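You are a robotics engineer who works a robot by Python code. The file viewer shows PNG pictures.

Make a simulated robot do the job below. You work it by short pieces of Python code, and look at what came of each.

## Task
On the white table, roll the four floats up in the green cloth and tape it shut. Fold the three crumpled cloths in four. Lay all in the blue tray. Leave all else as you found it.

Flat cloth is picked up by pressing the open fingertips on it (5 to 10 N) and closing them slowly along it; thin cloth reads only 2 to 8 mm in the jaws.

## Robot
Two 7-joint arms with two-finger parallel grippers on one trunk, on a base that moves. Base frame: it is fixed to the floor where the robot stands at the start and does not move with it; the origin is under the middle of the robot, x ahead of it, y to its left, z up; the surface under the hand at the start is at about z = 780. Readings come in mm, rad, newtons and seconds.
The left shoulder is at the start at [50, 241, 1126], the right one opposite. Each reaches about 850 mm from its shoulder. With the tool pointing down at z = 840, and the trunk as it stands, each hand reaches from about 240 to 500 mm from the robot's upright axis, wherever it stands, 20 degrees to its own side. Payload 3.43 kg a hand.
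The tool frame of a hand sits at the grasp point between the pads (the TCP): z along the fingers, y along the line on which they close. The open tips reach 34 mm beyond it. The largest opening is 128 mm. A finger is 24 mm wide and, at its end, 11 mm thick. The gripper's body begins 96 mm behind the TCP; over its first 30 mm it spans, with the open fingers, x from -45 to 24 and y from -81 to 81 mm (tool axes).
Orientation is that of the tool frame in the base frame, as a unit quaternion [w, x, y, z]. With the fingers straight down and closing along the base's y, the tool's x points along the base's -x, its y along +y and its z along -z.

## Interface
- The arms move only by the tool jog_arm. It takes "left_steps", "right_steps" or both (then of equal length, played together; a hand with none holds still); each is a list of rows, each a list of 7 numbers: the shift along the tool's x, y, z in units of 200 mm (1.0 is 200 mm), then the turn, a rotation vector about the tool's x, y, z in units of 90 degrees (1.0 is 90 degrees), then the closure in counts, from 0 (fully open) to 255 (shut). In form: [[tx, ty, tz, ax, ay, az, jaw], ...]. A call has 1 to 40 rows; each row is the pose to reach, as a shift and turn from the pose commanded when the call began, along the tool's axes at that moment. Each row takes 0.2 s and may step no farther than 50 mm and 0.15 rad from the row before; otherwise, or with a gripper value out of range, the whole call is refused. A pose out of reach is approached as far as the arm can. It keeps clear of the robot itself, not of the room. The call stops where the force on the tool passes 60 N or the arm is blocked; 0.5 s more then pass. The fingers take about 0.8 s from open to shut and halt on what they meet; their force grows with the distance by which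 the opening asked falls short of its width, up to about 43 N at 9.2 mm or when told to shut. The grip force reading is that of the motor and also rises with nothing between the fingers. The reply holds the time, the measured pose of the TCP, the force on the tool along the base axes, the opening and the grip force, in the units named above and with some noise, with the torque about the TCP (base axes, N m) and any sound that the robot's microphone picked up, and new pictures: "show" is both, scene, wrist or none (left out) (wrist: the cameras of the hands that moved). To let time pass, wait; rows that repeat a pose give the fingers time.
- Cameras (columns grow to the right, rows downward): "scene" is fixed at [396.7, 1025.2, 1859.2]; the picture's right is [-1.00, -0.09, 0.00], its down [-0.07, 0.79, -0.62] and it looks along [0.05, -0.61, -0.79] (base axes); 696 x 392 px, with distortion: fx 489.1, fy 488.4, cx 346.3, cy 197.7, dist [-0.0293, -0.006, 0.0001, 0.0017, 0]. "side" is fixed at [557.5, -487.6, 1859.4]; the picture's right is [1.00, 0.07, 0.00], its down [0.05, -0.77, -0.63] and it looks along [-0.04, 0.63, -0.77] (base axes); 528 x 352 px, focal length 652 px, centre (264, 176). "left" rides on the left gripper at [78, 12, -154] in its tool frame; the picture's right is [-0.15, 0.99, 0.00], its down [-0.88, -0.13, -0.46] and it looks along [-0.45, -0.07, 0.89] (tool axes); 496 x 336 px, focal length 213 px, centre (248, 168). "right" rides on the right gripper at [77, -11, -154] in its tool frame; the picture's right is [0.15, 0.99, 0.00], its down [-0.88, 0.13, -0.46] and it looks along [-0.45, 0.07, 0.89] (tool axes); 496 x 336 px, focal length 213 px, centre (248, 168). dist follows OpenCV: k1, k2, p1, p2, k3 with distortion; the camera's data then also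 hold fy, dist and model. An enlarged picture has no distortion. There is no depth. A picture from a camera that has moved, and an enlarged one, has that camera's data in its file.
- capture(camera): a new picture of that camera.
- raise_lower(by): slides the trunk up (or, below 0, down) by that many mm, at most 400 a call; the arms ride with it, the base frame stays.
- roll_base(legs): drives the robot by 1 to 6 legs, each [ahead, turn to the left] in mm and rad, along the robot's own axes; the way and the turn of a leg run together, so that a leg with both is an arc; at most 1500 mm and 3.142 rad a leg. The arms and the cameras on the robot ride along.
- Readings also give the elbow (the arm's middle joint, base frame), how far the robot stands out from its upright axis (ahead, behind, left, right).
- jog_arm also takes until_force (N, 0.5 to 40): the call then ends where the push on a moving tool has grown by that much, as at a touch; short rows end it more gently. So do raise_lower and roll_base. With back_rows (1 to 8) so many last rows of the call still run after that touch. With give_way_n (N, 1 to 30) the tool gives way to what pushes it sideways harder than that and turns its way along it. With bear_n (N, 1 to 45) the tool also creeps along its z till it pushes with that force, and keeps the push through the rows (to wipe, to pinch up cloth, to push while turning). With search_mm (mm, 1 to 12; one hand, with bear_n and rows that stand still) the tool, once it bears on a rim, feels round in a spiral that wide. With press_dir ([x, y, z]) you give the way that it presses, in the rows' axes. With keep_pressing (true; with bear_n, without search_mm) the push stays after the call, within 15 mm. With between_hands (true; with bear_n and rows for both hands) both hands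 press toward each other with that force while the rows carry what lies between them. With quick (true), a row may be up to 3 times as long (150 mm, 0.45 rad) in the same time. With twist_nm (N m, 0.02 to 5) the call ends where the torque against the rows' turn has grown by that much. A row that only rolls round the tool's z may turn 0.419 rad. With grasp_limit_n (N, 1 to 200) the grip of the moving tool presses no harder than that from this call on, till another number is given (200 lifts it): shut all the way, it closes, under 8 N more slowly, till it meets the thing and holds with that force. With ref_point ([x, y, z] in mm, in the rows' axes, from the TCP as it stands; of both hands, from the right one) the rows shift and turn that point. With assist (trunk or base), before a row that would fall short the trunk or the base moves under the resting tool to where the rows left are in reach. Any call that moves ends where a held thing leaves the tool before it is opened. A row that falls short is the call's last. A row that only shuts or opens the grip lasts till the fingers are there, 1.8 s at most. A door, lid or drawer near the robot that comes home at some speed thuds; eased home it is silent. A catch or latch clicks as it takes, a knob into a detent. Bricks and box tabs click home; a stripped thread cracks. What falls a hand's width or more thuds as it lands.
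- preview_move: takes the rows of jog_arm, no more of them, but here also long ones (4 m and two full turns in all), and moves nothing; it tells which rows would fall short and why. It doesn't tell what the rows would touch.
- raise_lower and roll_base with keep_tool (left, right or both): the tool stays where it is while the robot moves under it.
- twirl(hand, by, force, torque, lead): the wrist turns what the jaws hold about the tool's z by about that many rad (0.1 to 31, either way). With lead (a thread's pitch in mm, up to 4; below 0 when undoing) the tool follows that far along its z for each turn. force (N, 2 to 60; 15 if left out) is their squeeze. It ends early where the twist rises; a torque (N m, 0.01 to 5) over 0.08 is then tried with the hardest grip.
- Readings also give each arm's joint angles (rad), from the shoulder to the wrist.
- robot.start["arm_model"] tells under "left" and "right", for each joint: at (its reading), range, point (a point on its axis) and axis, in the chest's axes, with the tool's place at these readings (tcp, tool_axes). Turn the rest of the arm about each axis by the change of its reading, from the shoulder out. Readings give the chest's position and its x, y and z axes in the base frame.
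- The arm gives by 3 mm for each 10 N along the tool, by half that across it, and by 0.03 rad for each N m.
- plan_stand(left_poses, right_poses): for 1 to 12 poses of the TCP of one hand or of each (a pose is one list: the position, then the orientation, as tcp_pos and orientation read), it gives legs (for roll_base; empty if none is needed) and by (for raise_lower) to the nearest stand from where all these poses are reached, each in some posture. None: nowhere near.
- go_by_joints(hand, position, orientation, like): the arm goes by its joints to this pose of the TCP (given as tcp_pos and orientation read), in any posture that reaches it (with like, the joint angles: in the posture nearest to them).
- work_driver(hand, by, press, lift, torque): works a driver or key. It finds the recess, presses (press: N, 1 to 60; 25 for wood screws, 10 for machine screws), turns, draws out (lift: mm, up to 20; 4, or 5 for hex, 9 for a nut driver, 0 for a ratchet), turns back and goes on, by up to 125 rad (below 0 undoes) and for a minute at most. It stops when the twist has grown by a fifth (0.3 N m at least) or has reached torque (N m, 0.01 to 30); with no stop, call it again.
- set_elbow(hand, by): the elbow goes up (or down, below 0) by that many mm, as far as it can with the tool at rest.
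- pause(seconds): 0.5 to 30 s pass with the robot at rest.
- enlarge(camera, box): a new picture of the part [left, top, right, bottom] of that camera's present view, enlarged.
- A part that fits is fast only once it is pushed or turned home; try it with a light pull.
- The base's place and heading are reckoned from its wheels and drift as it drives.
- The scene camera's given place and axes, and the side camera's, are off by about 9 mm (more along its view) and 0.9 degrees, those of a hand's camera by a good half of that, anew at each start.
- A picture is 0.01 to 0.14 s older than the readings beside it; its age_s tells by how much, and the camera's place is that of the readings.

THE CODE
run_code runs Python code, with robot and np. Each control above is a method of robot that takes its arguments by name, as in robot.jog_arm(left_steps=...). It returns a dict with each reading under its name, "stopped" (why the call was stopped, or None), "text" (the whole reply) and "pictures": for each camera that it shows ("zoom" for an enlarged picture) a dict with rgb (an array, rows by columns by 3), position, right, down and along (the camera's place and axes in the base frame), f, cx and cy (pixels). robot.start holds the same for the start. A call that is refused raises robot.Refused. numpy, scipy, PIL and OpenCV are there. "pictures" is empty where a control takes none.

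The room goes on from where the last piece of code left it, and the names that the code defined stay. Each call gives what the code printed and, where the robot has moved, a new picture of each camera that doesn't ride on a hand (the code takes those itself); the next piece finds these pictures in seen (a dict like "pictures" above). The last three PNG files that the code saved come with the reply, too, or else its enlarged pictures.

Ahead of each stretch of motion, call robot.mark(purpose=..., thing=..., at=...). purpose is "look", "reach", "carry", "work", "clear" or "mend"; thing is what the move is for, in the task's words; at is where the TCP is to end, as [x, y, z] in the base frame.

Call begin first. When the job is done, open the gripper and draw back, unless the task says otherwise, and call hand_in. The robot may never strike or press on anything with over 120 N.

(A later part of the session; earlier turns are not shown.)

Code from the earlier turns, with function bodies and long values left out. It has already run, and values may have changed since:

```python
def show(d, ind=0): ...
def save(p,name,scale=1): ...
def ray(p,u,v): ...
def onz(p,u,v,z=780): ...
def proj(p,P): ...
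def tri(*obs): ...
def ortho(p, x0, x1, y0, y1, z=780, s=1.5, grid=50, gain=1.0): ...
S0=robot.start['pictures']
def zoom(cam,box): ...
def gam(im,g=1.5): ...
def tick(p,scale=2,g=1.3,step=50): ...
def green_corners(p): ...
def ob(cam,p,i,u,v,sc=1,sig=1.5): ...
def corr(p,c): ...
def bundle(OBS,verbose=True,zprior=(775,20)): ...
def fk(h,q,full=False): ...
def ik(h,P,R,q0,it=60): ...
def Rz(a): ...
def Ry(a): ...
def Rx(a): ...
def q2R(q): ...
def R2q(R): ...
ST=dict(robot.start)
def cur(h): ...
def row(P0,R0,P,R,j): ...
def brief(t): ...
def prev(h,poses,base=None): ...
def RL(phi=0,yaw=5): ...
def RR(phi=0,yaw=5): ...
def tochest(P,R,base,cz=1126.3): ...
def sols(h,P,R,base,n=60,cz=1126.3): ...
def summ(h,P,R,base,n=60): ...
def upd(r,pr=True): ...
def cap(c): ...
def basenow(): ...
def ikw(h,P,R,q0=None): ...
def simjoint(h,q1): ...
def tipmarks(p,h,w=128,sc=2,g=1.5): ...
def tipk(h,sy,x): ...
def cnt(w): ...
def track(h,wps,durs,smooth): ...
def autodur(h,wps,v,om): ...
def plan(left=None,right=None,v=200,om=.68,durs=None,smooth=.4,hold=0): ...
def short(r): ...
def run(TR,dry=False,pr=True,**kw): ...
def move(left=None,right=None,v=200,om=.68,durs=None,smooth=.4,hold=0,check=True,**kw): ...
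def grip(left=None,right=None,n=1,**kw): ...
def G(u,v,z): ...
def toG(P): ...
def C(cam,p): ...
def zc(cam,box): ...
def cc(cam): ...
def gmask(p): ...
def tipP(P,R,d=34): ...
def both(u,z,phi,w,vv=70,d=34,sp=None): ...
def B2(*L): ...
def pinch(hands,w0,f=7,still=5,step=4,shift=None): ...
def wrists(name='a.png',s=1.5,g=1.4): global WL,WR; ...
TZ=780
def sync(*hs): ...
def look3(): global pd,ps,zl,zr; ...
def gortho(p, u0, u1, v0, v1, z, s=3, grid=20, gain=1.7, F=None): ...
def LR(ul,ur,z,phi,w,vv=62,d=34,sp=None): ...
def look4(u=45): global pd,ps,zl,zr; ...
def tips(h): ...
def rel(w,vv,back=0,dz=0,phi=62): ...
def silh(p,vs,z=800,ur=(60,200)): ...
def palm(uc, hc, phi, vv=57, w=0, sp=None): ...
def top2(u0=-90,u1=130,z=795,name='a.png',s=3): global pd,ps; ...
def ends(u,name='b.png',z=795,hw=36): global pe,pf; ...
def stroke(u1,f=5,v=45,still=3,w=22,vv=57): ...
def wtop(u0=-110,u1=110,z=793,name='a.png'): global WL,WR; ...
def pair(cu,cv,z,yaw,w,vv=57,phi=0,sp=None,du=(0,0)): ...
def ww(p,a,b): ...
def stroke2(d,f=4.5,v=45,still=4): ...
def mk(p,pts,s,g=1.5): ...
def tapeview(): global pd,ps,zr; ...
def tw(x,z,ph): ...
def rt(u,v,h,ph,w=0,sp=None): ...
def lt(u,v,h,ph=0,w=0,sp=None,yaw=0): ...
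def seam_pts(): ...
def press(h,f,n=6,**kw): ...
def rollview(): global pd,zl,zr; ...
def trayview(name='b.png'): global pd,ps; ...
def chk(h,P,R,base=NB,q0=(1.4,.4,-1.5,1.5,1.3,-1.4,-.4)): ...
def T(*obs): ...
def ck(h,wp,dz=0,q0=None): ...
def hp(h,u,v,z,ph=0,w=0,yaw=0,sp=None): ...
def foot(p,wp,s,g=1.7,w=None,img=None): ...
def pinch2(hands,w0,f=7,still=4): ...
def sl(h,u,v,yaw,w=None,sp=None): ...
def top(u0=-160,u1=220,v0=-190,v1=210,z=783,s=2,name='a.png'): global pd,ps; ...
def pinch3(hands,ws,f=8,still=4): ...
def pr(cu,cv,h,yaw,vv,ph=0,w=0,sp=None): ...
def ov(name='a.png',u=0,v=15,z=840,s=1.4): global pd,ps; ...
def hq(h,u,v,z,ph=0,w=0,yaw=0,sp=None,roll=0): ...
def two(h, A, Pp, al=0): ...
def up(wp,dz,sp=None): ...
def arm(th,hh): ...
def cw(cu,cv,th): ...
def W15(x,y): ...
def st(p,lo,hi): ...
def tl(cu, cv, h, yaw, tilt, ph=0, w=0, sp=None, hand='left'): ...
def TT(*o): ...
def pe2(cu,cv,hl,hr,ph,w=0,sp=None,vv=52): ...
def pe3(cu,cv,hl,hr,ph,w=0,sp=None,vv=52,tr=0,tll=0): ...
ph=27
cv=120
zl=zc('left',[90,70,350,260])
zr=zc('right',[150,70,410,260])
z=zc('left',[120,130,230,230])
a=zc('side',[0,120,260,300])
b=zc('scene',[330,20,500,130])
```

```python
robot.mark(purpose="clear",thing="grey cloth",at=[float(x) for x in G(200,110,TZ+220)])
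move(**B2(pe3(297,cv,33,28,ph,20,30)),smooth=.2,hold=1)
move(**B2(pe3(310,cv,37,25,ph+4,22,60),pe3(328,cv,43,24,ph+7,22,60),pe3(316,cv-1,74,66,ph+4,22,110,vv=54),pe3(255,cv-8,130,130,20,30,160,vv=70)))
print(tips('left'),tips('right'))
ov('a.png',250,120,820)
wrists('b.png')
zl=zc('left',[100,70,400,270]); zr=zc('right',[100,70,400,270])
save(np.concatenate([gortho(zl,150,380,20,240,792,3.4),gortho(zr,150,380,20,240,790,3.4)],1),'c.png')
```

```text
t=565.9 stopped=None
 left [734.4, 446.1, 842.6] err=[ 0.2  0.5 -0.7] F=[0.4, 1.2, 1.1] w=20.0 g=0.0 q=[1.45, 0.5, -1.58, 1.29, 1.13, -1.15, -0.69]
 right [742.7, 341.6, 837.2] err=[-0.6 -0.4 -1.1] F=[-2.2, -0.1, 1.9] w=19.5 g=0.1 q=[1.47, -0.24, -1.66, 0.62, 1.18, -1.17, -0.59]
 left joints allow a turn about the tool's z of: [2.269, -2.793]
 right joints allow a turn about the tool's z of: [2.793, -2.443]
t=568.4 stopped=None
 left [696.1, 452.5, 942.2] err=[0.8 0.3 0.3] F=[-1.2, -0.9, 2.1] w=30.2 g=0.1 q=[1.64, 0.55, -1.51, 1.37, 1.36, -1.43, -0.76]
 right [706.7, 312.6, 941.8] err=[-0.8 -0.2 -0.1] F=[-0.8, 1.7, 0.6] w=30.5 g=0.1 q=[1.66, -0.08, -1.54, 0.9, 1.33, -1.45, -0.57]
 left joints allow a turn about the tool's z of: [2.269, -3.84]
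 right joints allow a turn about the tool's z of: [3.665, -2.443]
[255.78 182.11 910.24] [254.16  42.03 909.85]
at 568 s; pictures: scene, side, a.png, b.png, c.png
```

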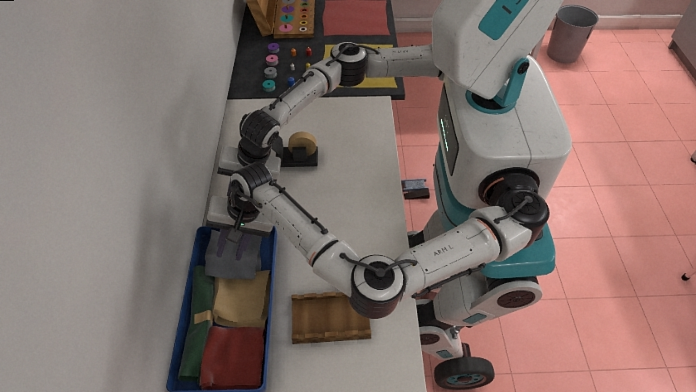

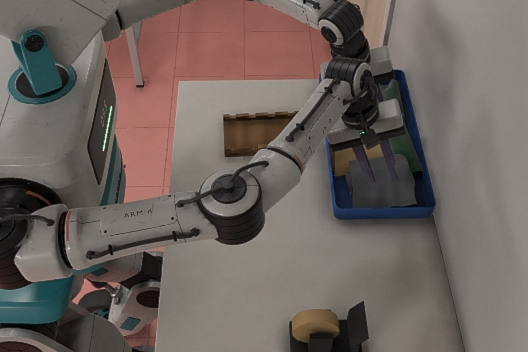

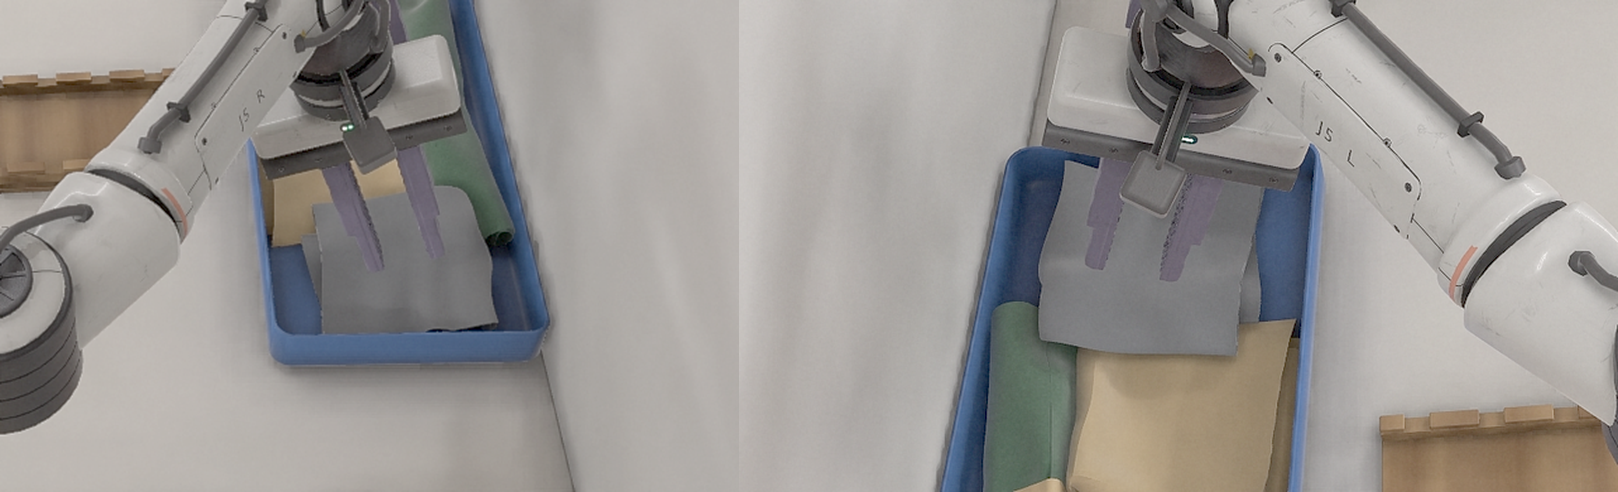

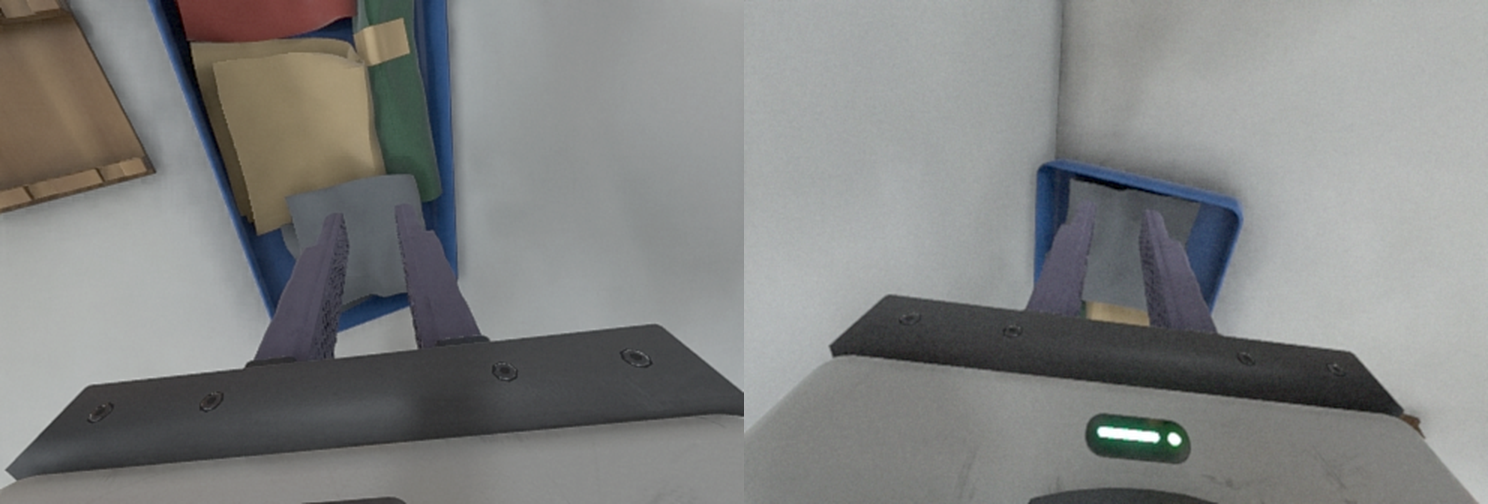

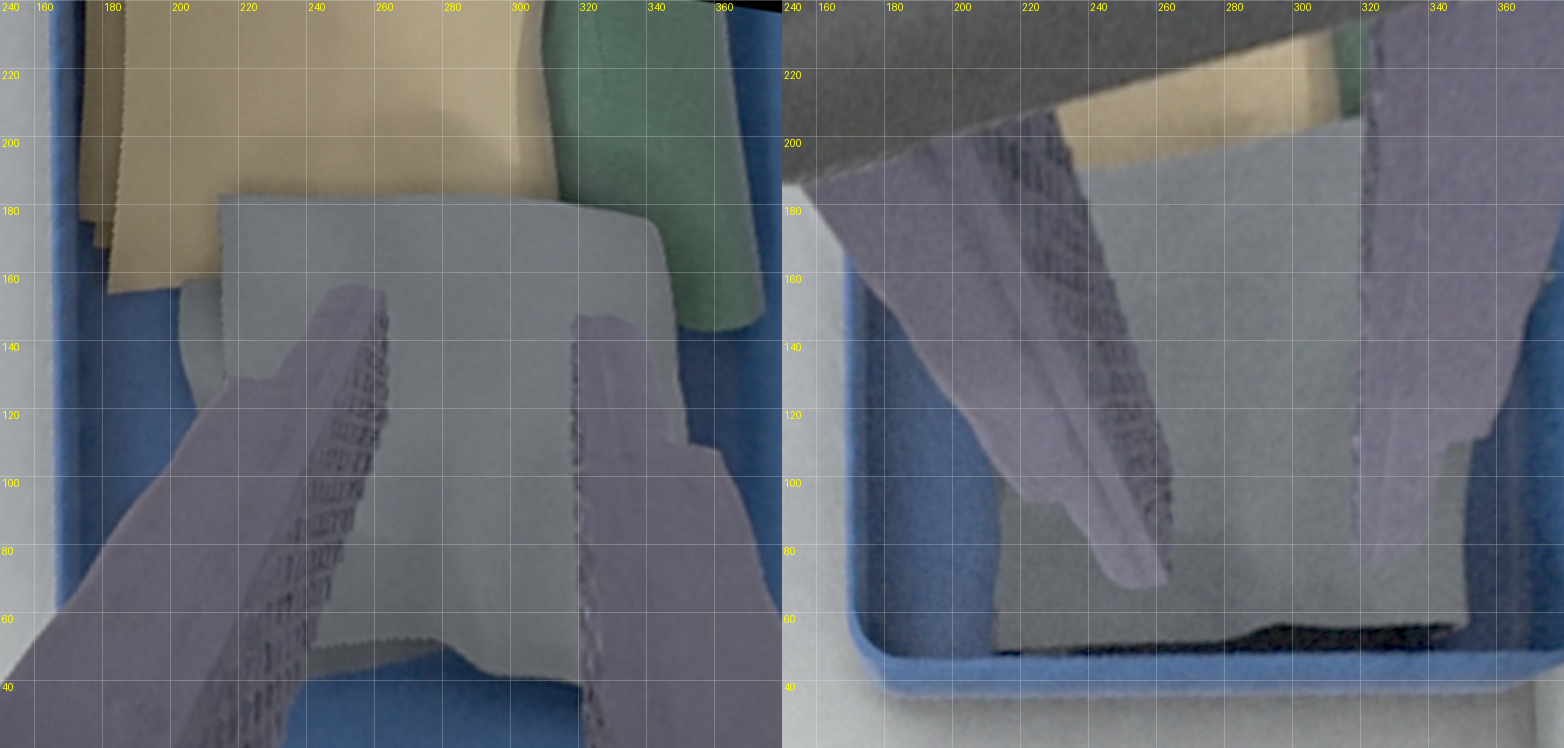

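```python
z=zc('left',[215,0,305,70]); save(gam(z['rgb'],1.6),'a.png',2)
z=zc('left',[110,0,330,170]); save(gam(z['rgb'],1.6),'b.png',2.2)
z=zc('scene',[165,255,275,392]); save(gam(z['rgb'],1.6),'c.png',2)
```

```text
at 568 s; pictures: a.png, b.png, c.png
```

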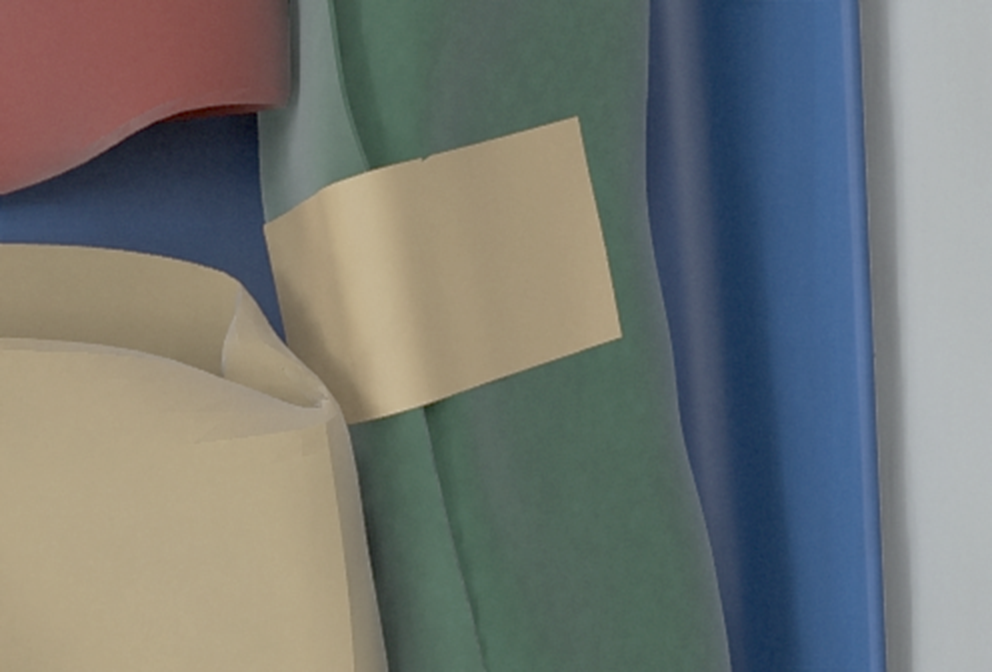

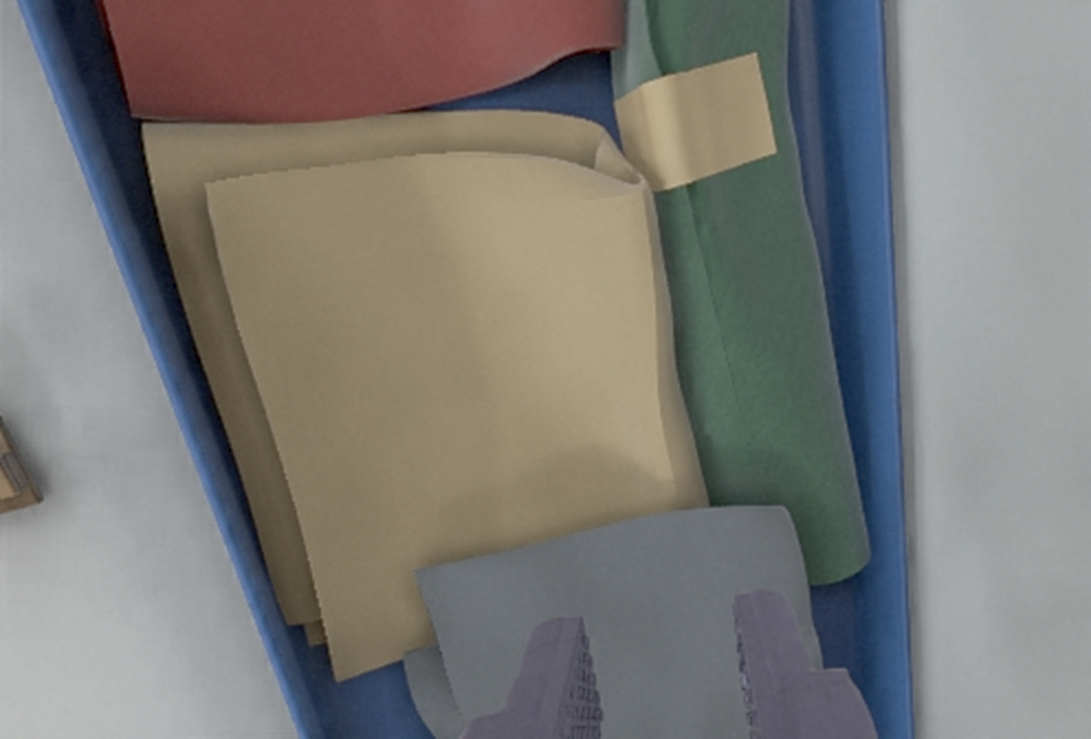

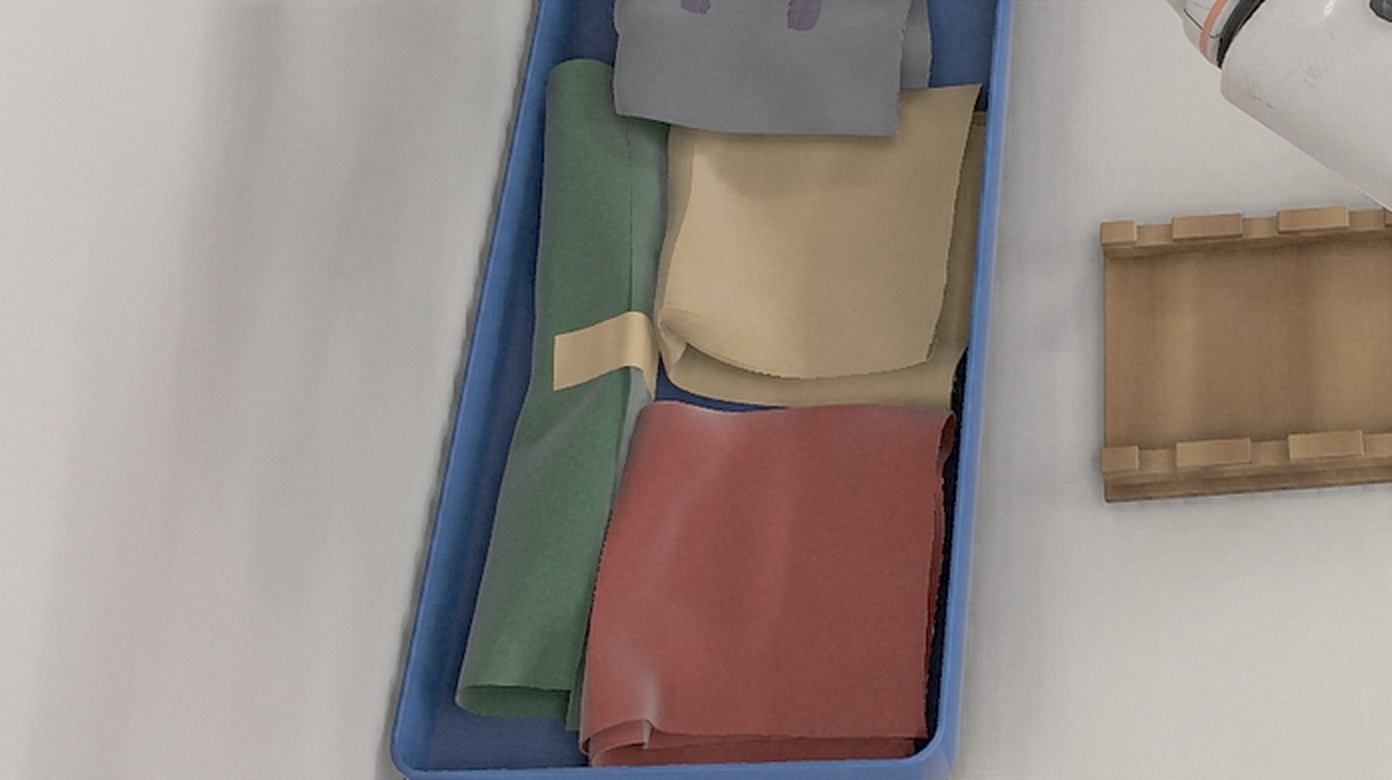

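```python
robot.mark(purpose="clear",thing="blue tray",at=[float(x) for x in G(10,20,TZ+234)])
move(**B2(pr(150,75,178,0,100,10,70),pr(10,20,200,0,140,0,110)))
trayview('a.png')
top(-170,400,-330,480,783,1.3,'b.png')
now_s=cap('scene'); now_d=cap('side')
save(np.concatenate([np.concatenate([S0['scene']['rgb'],now_s['rgb']],1),np.pad(np.concatenate([S0['side']['rgb'],now_d['rgb']],1),((0,0),(0,336),(0,0)))],0),'c.png',1.15)
```

```text
t=570.9 stopped=None
 left [465.1, 410.3, 1013.8] err=[ 0.4  0.3 -0.2] F=[1.5, 0.1, 1.4] w=109.5 g=0.1 q=[1.84, 0.74, -1.44, 1.96, 1.88, -1.77, -0.31]
 right [488.6, 130.9, 1015.2] err=[-0.6 -0.1  1.2] F=[0.7, 0.4, 0.7] w=109.5 g=0.0 q=[1.79, 0.61, -1.38, 1.92, 1.86, -1.79, -0.19]
 left joints allow a turn about the tool's z of: [2.618, -3.84]
 right joints allow a turn about the tool's z of: [3.316, -2.793]
at 571 s; pictures: scene, side, a.png, b.png, c.png
```

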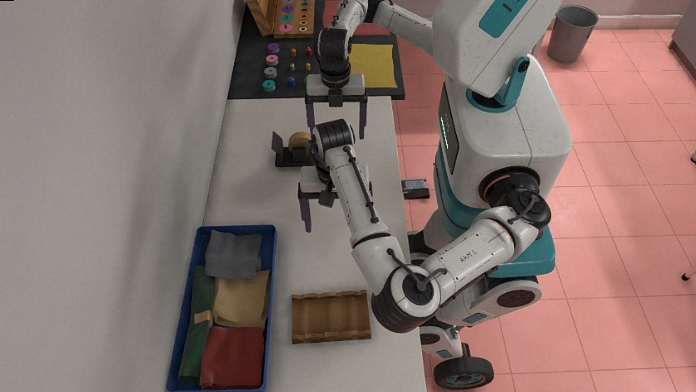

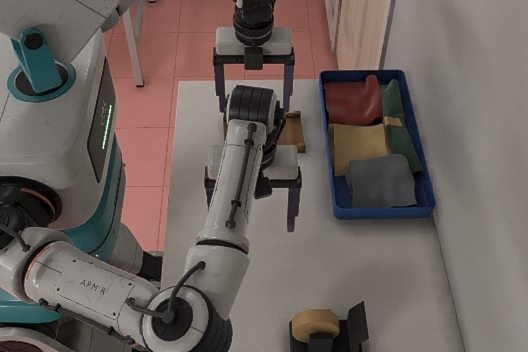

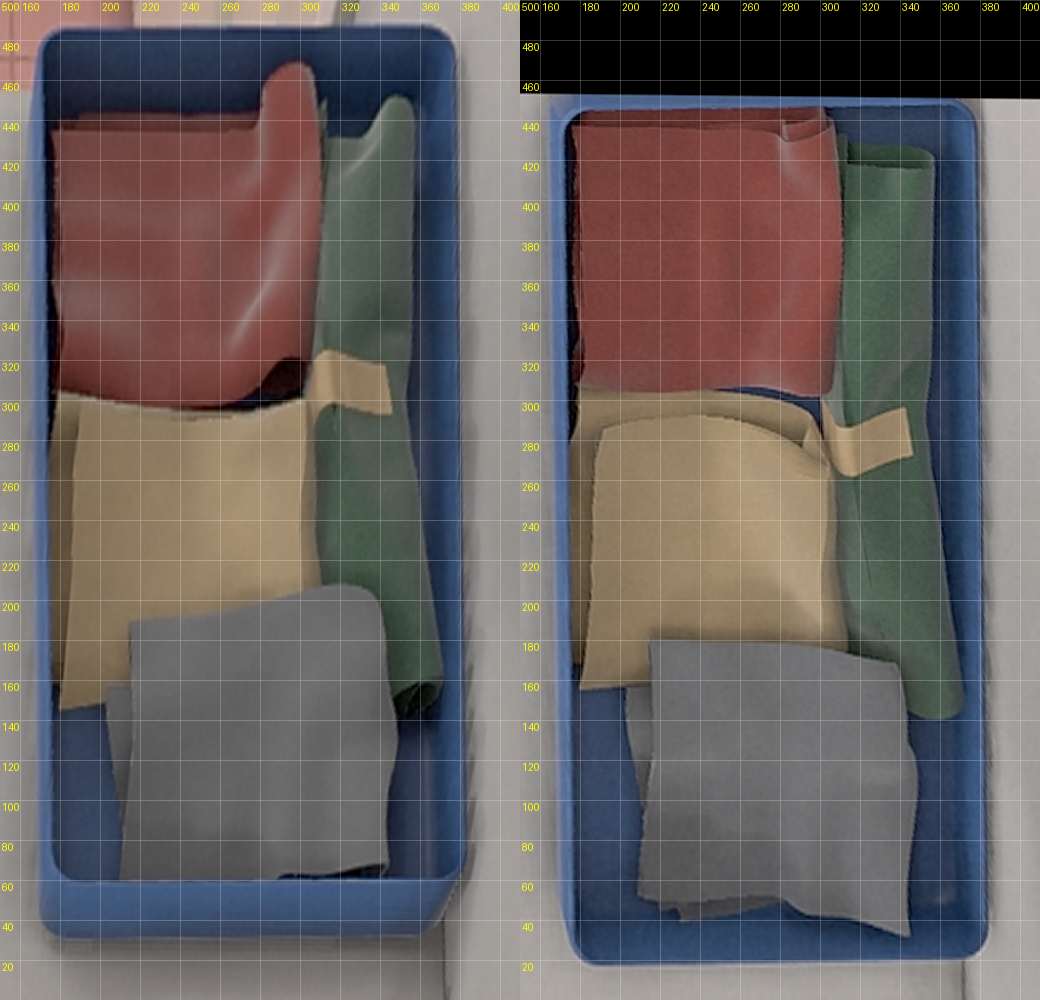

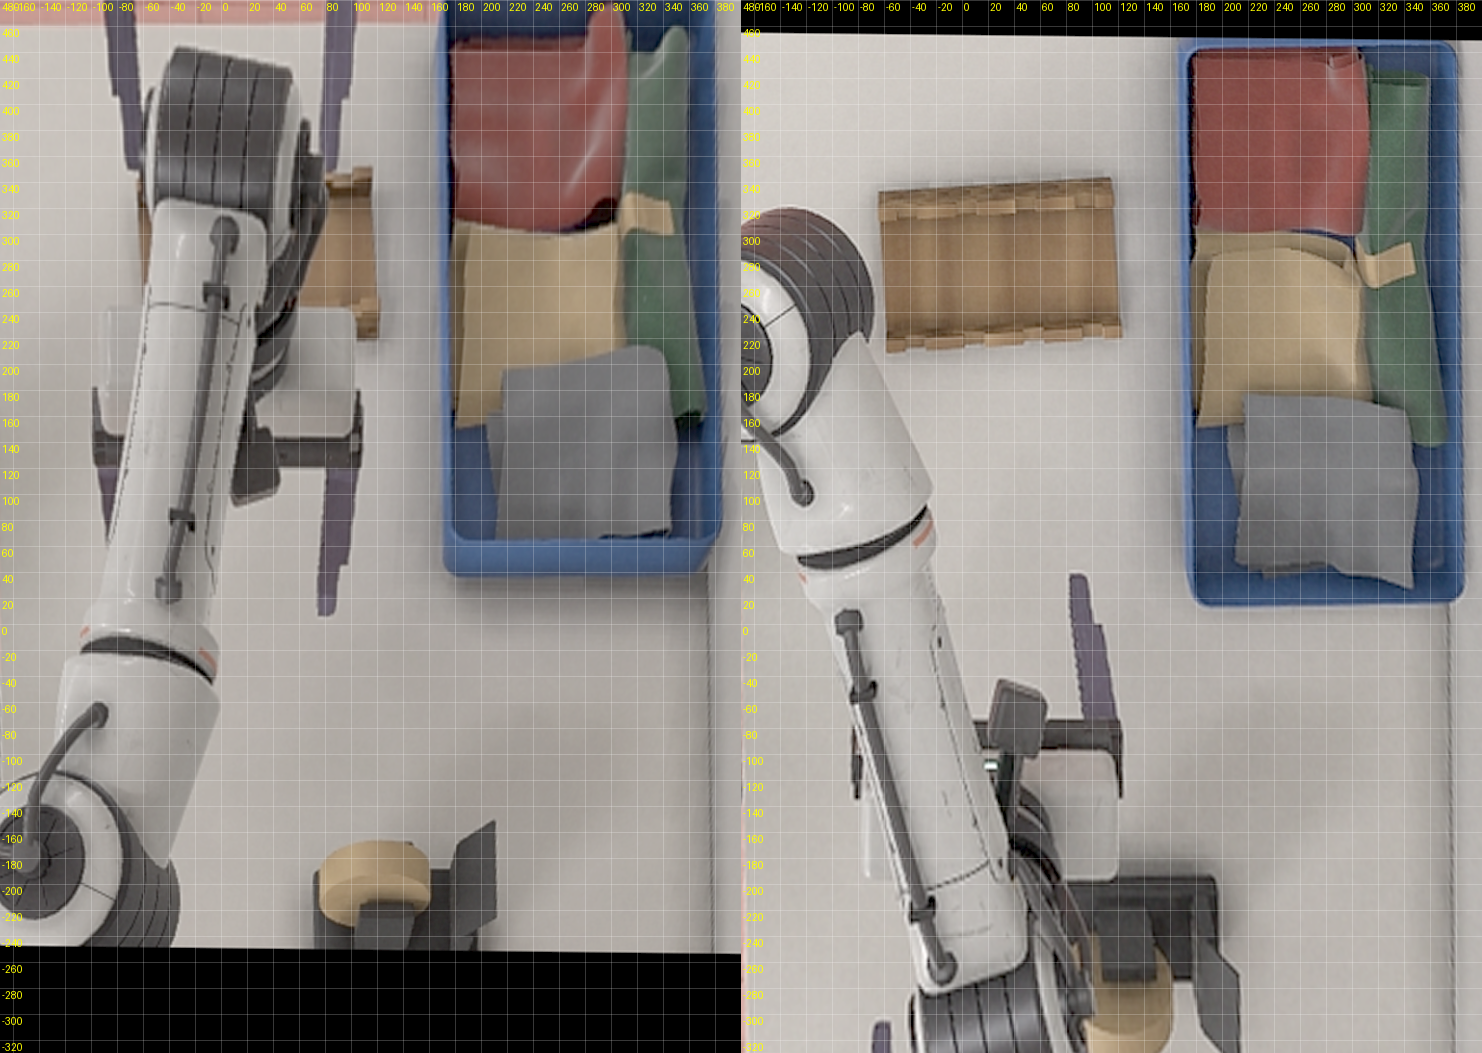

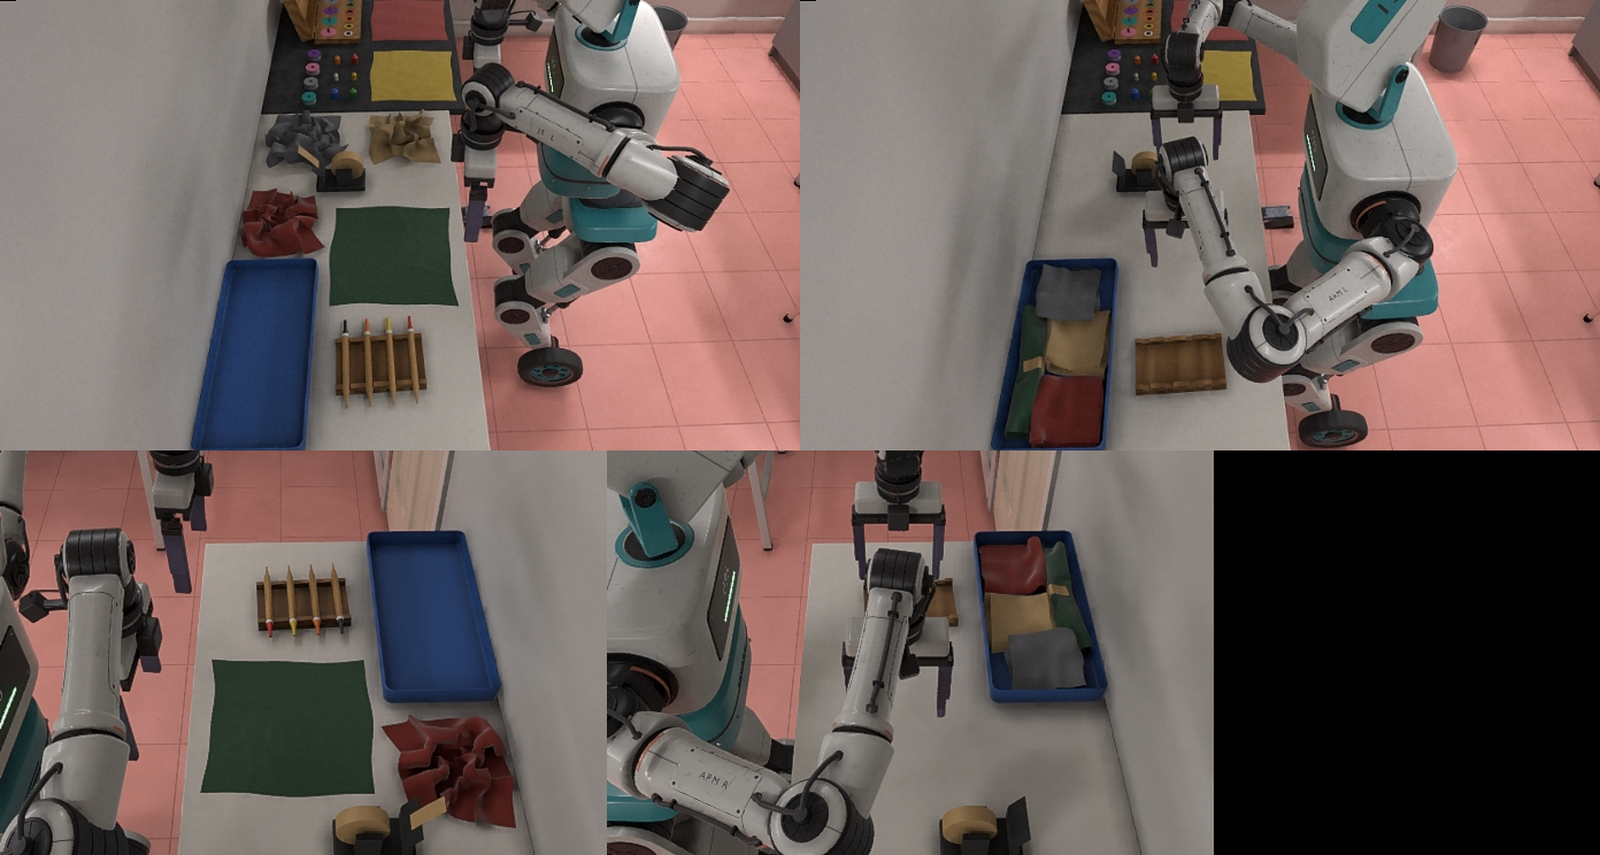

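```python
a=zc('side',[330,140,440,225]); b=zc('scene',[190,220,290,290]); a2=zc('side',[315,62,425,150])
save(gam(a['rgb'],1.7),'a.png',2); save(gam(b['rgb'],1.7),'b.png',1.6)
wrists('c.png',1.6,1.5)
```

```text
at 571 s; pictures: a.png, b.png, c.png
```

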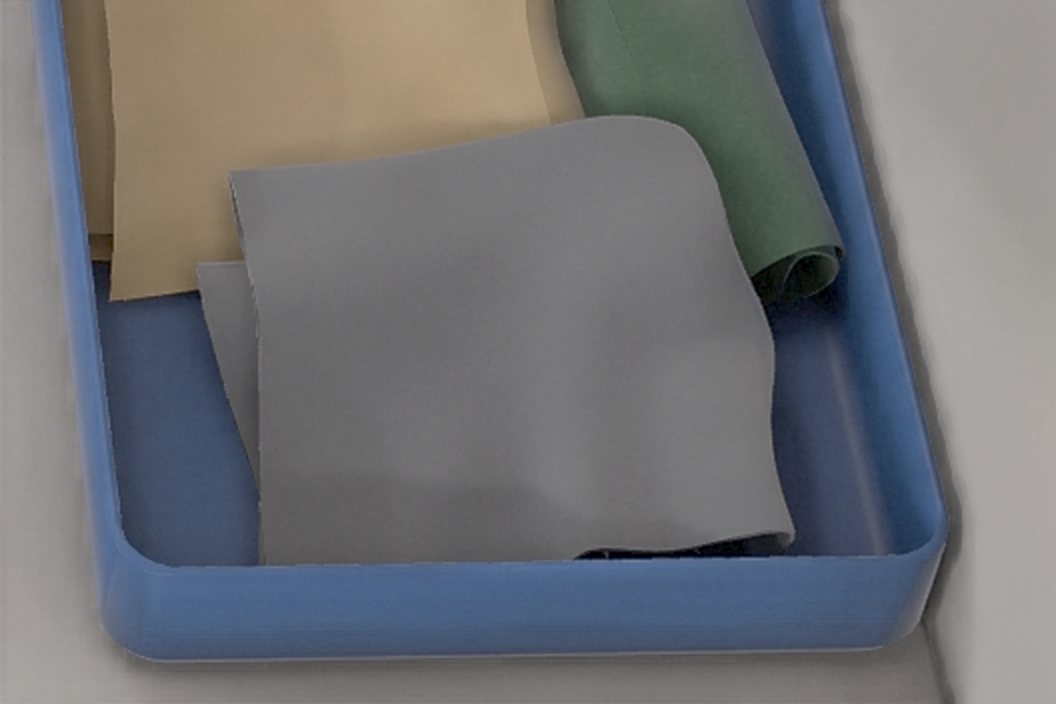

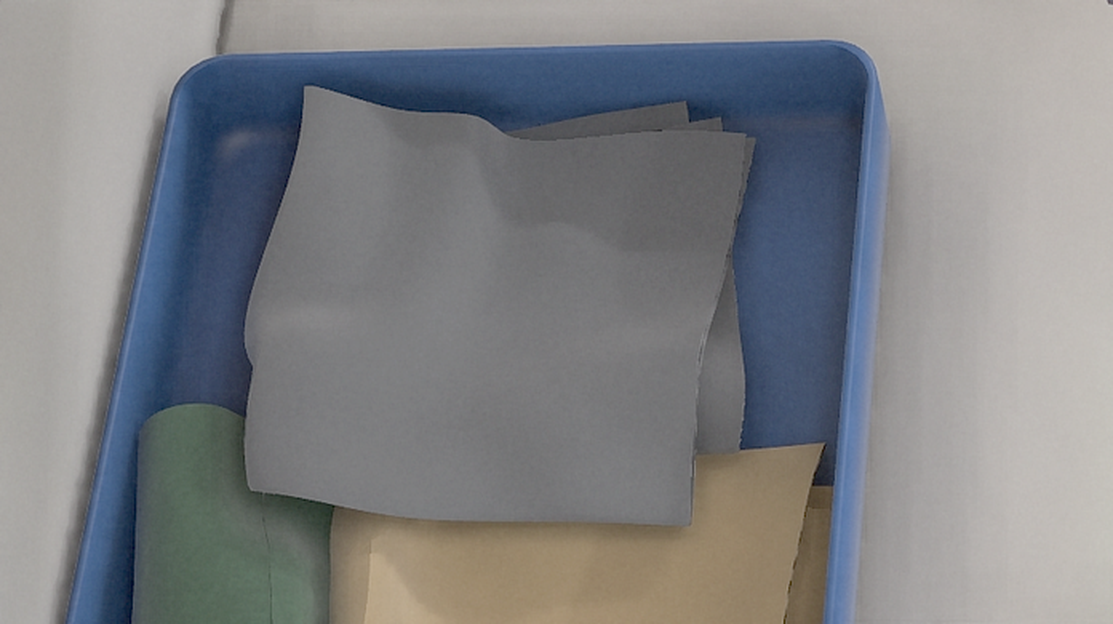

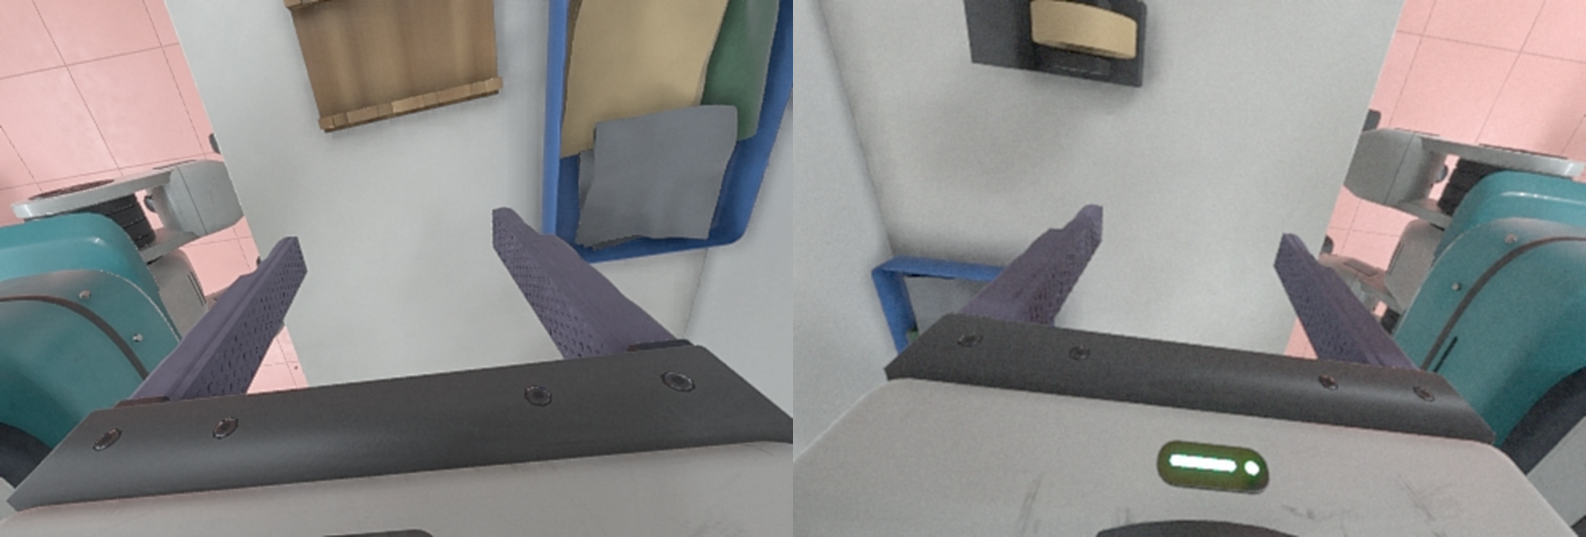

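Request:
hand_in()

```text
Handed in.
```

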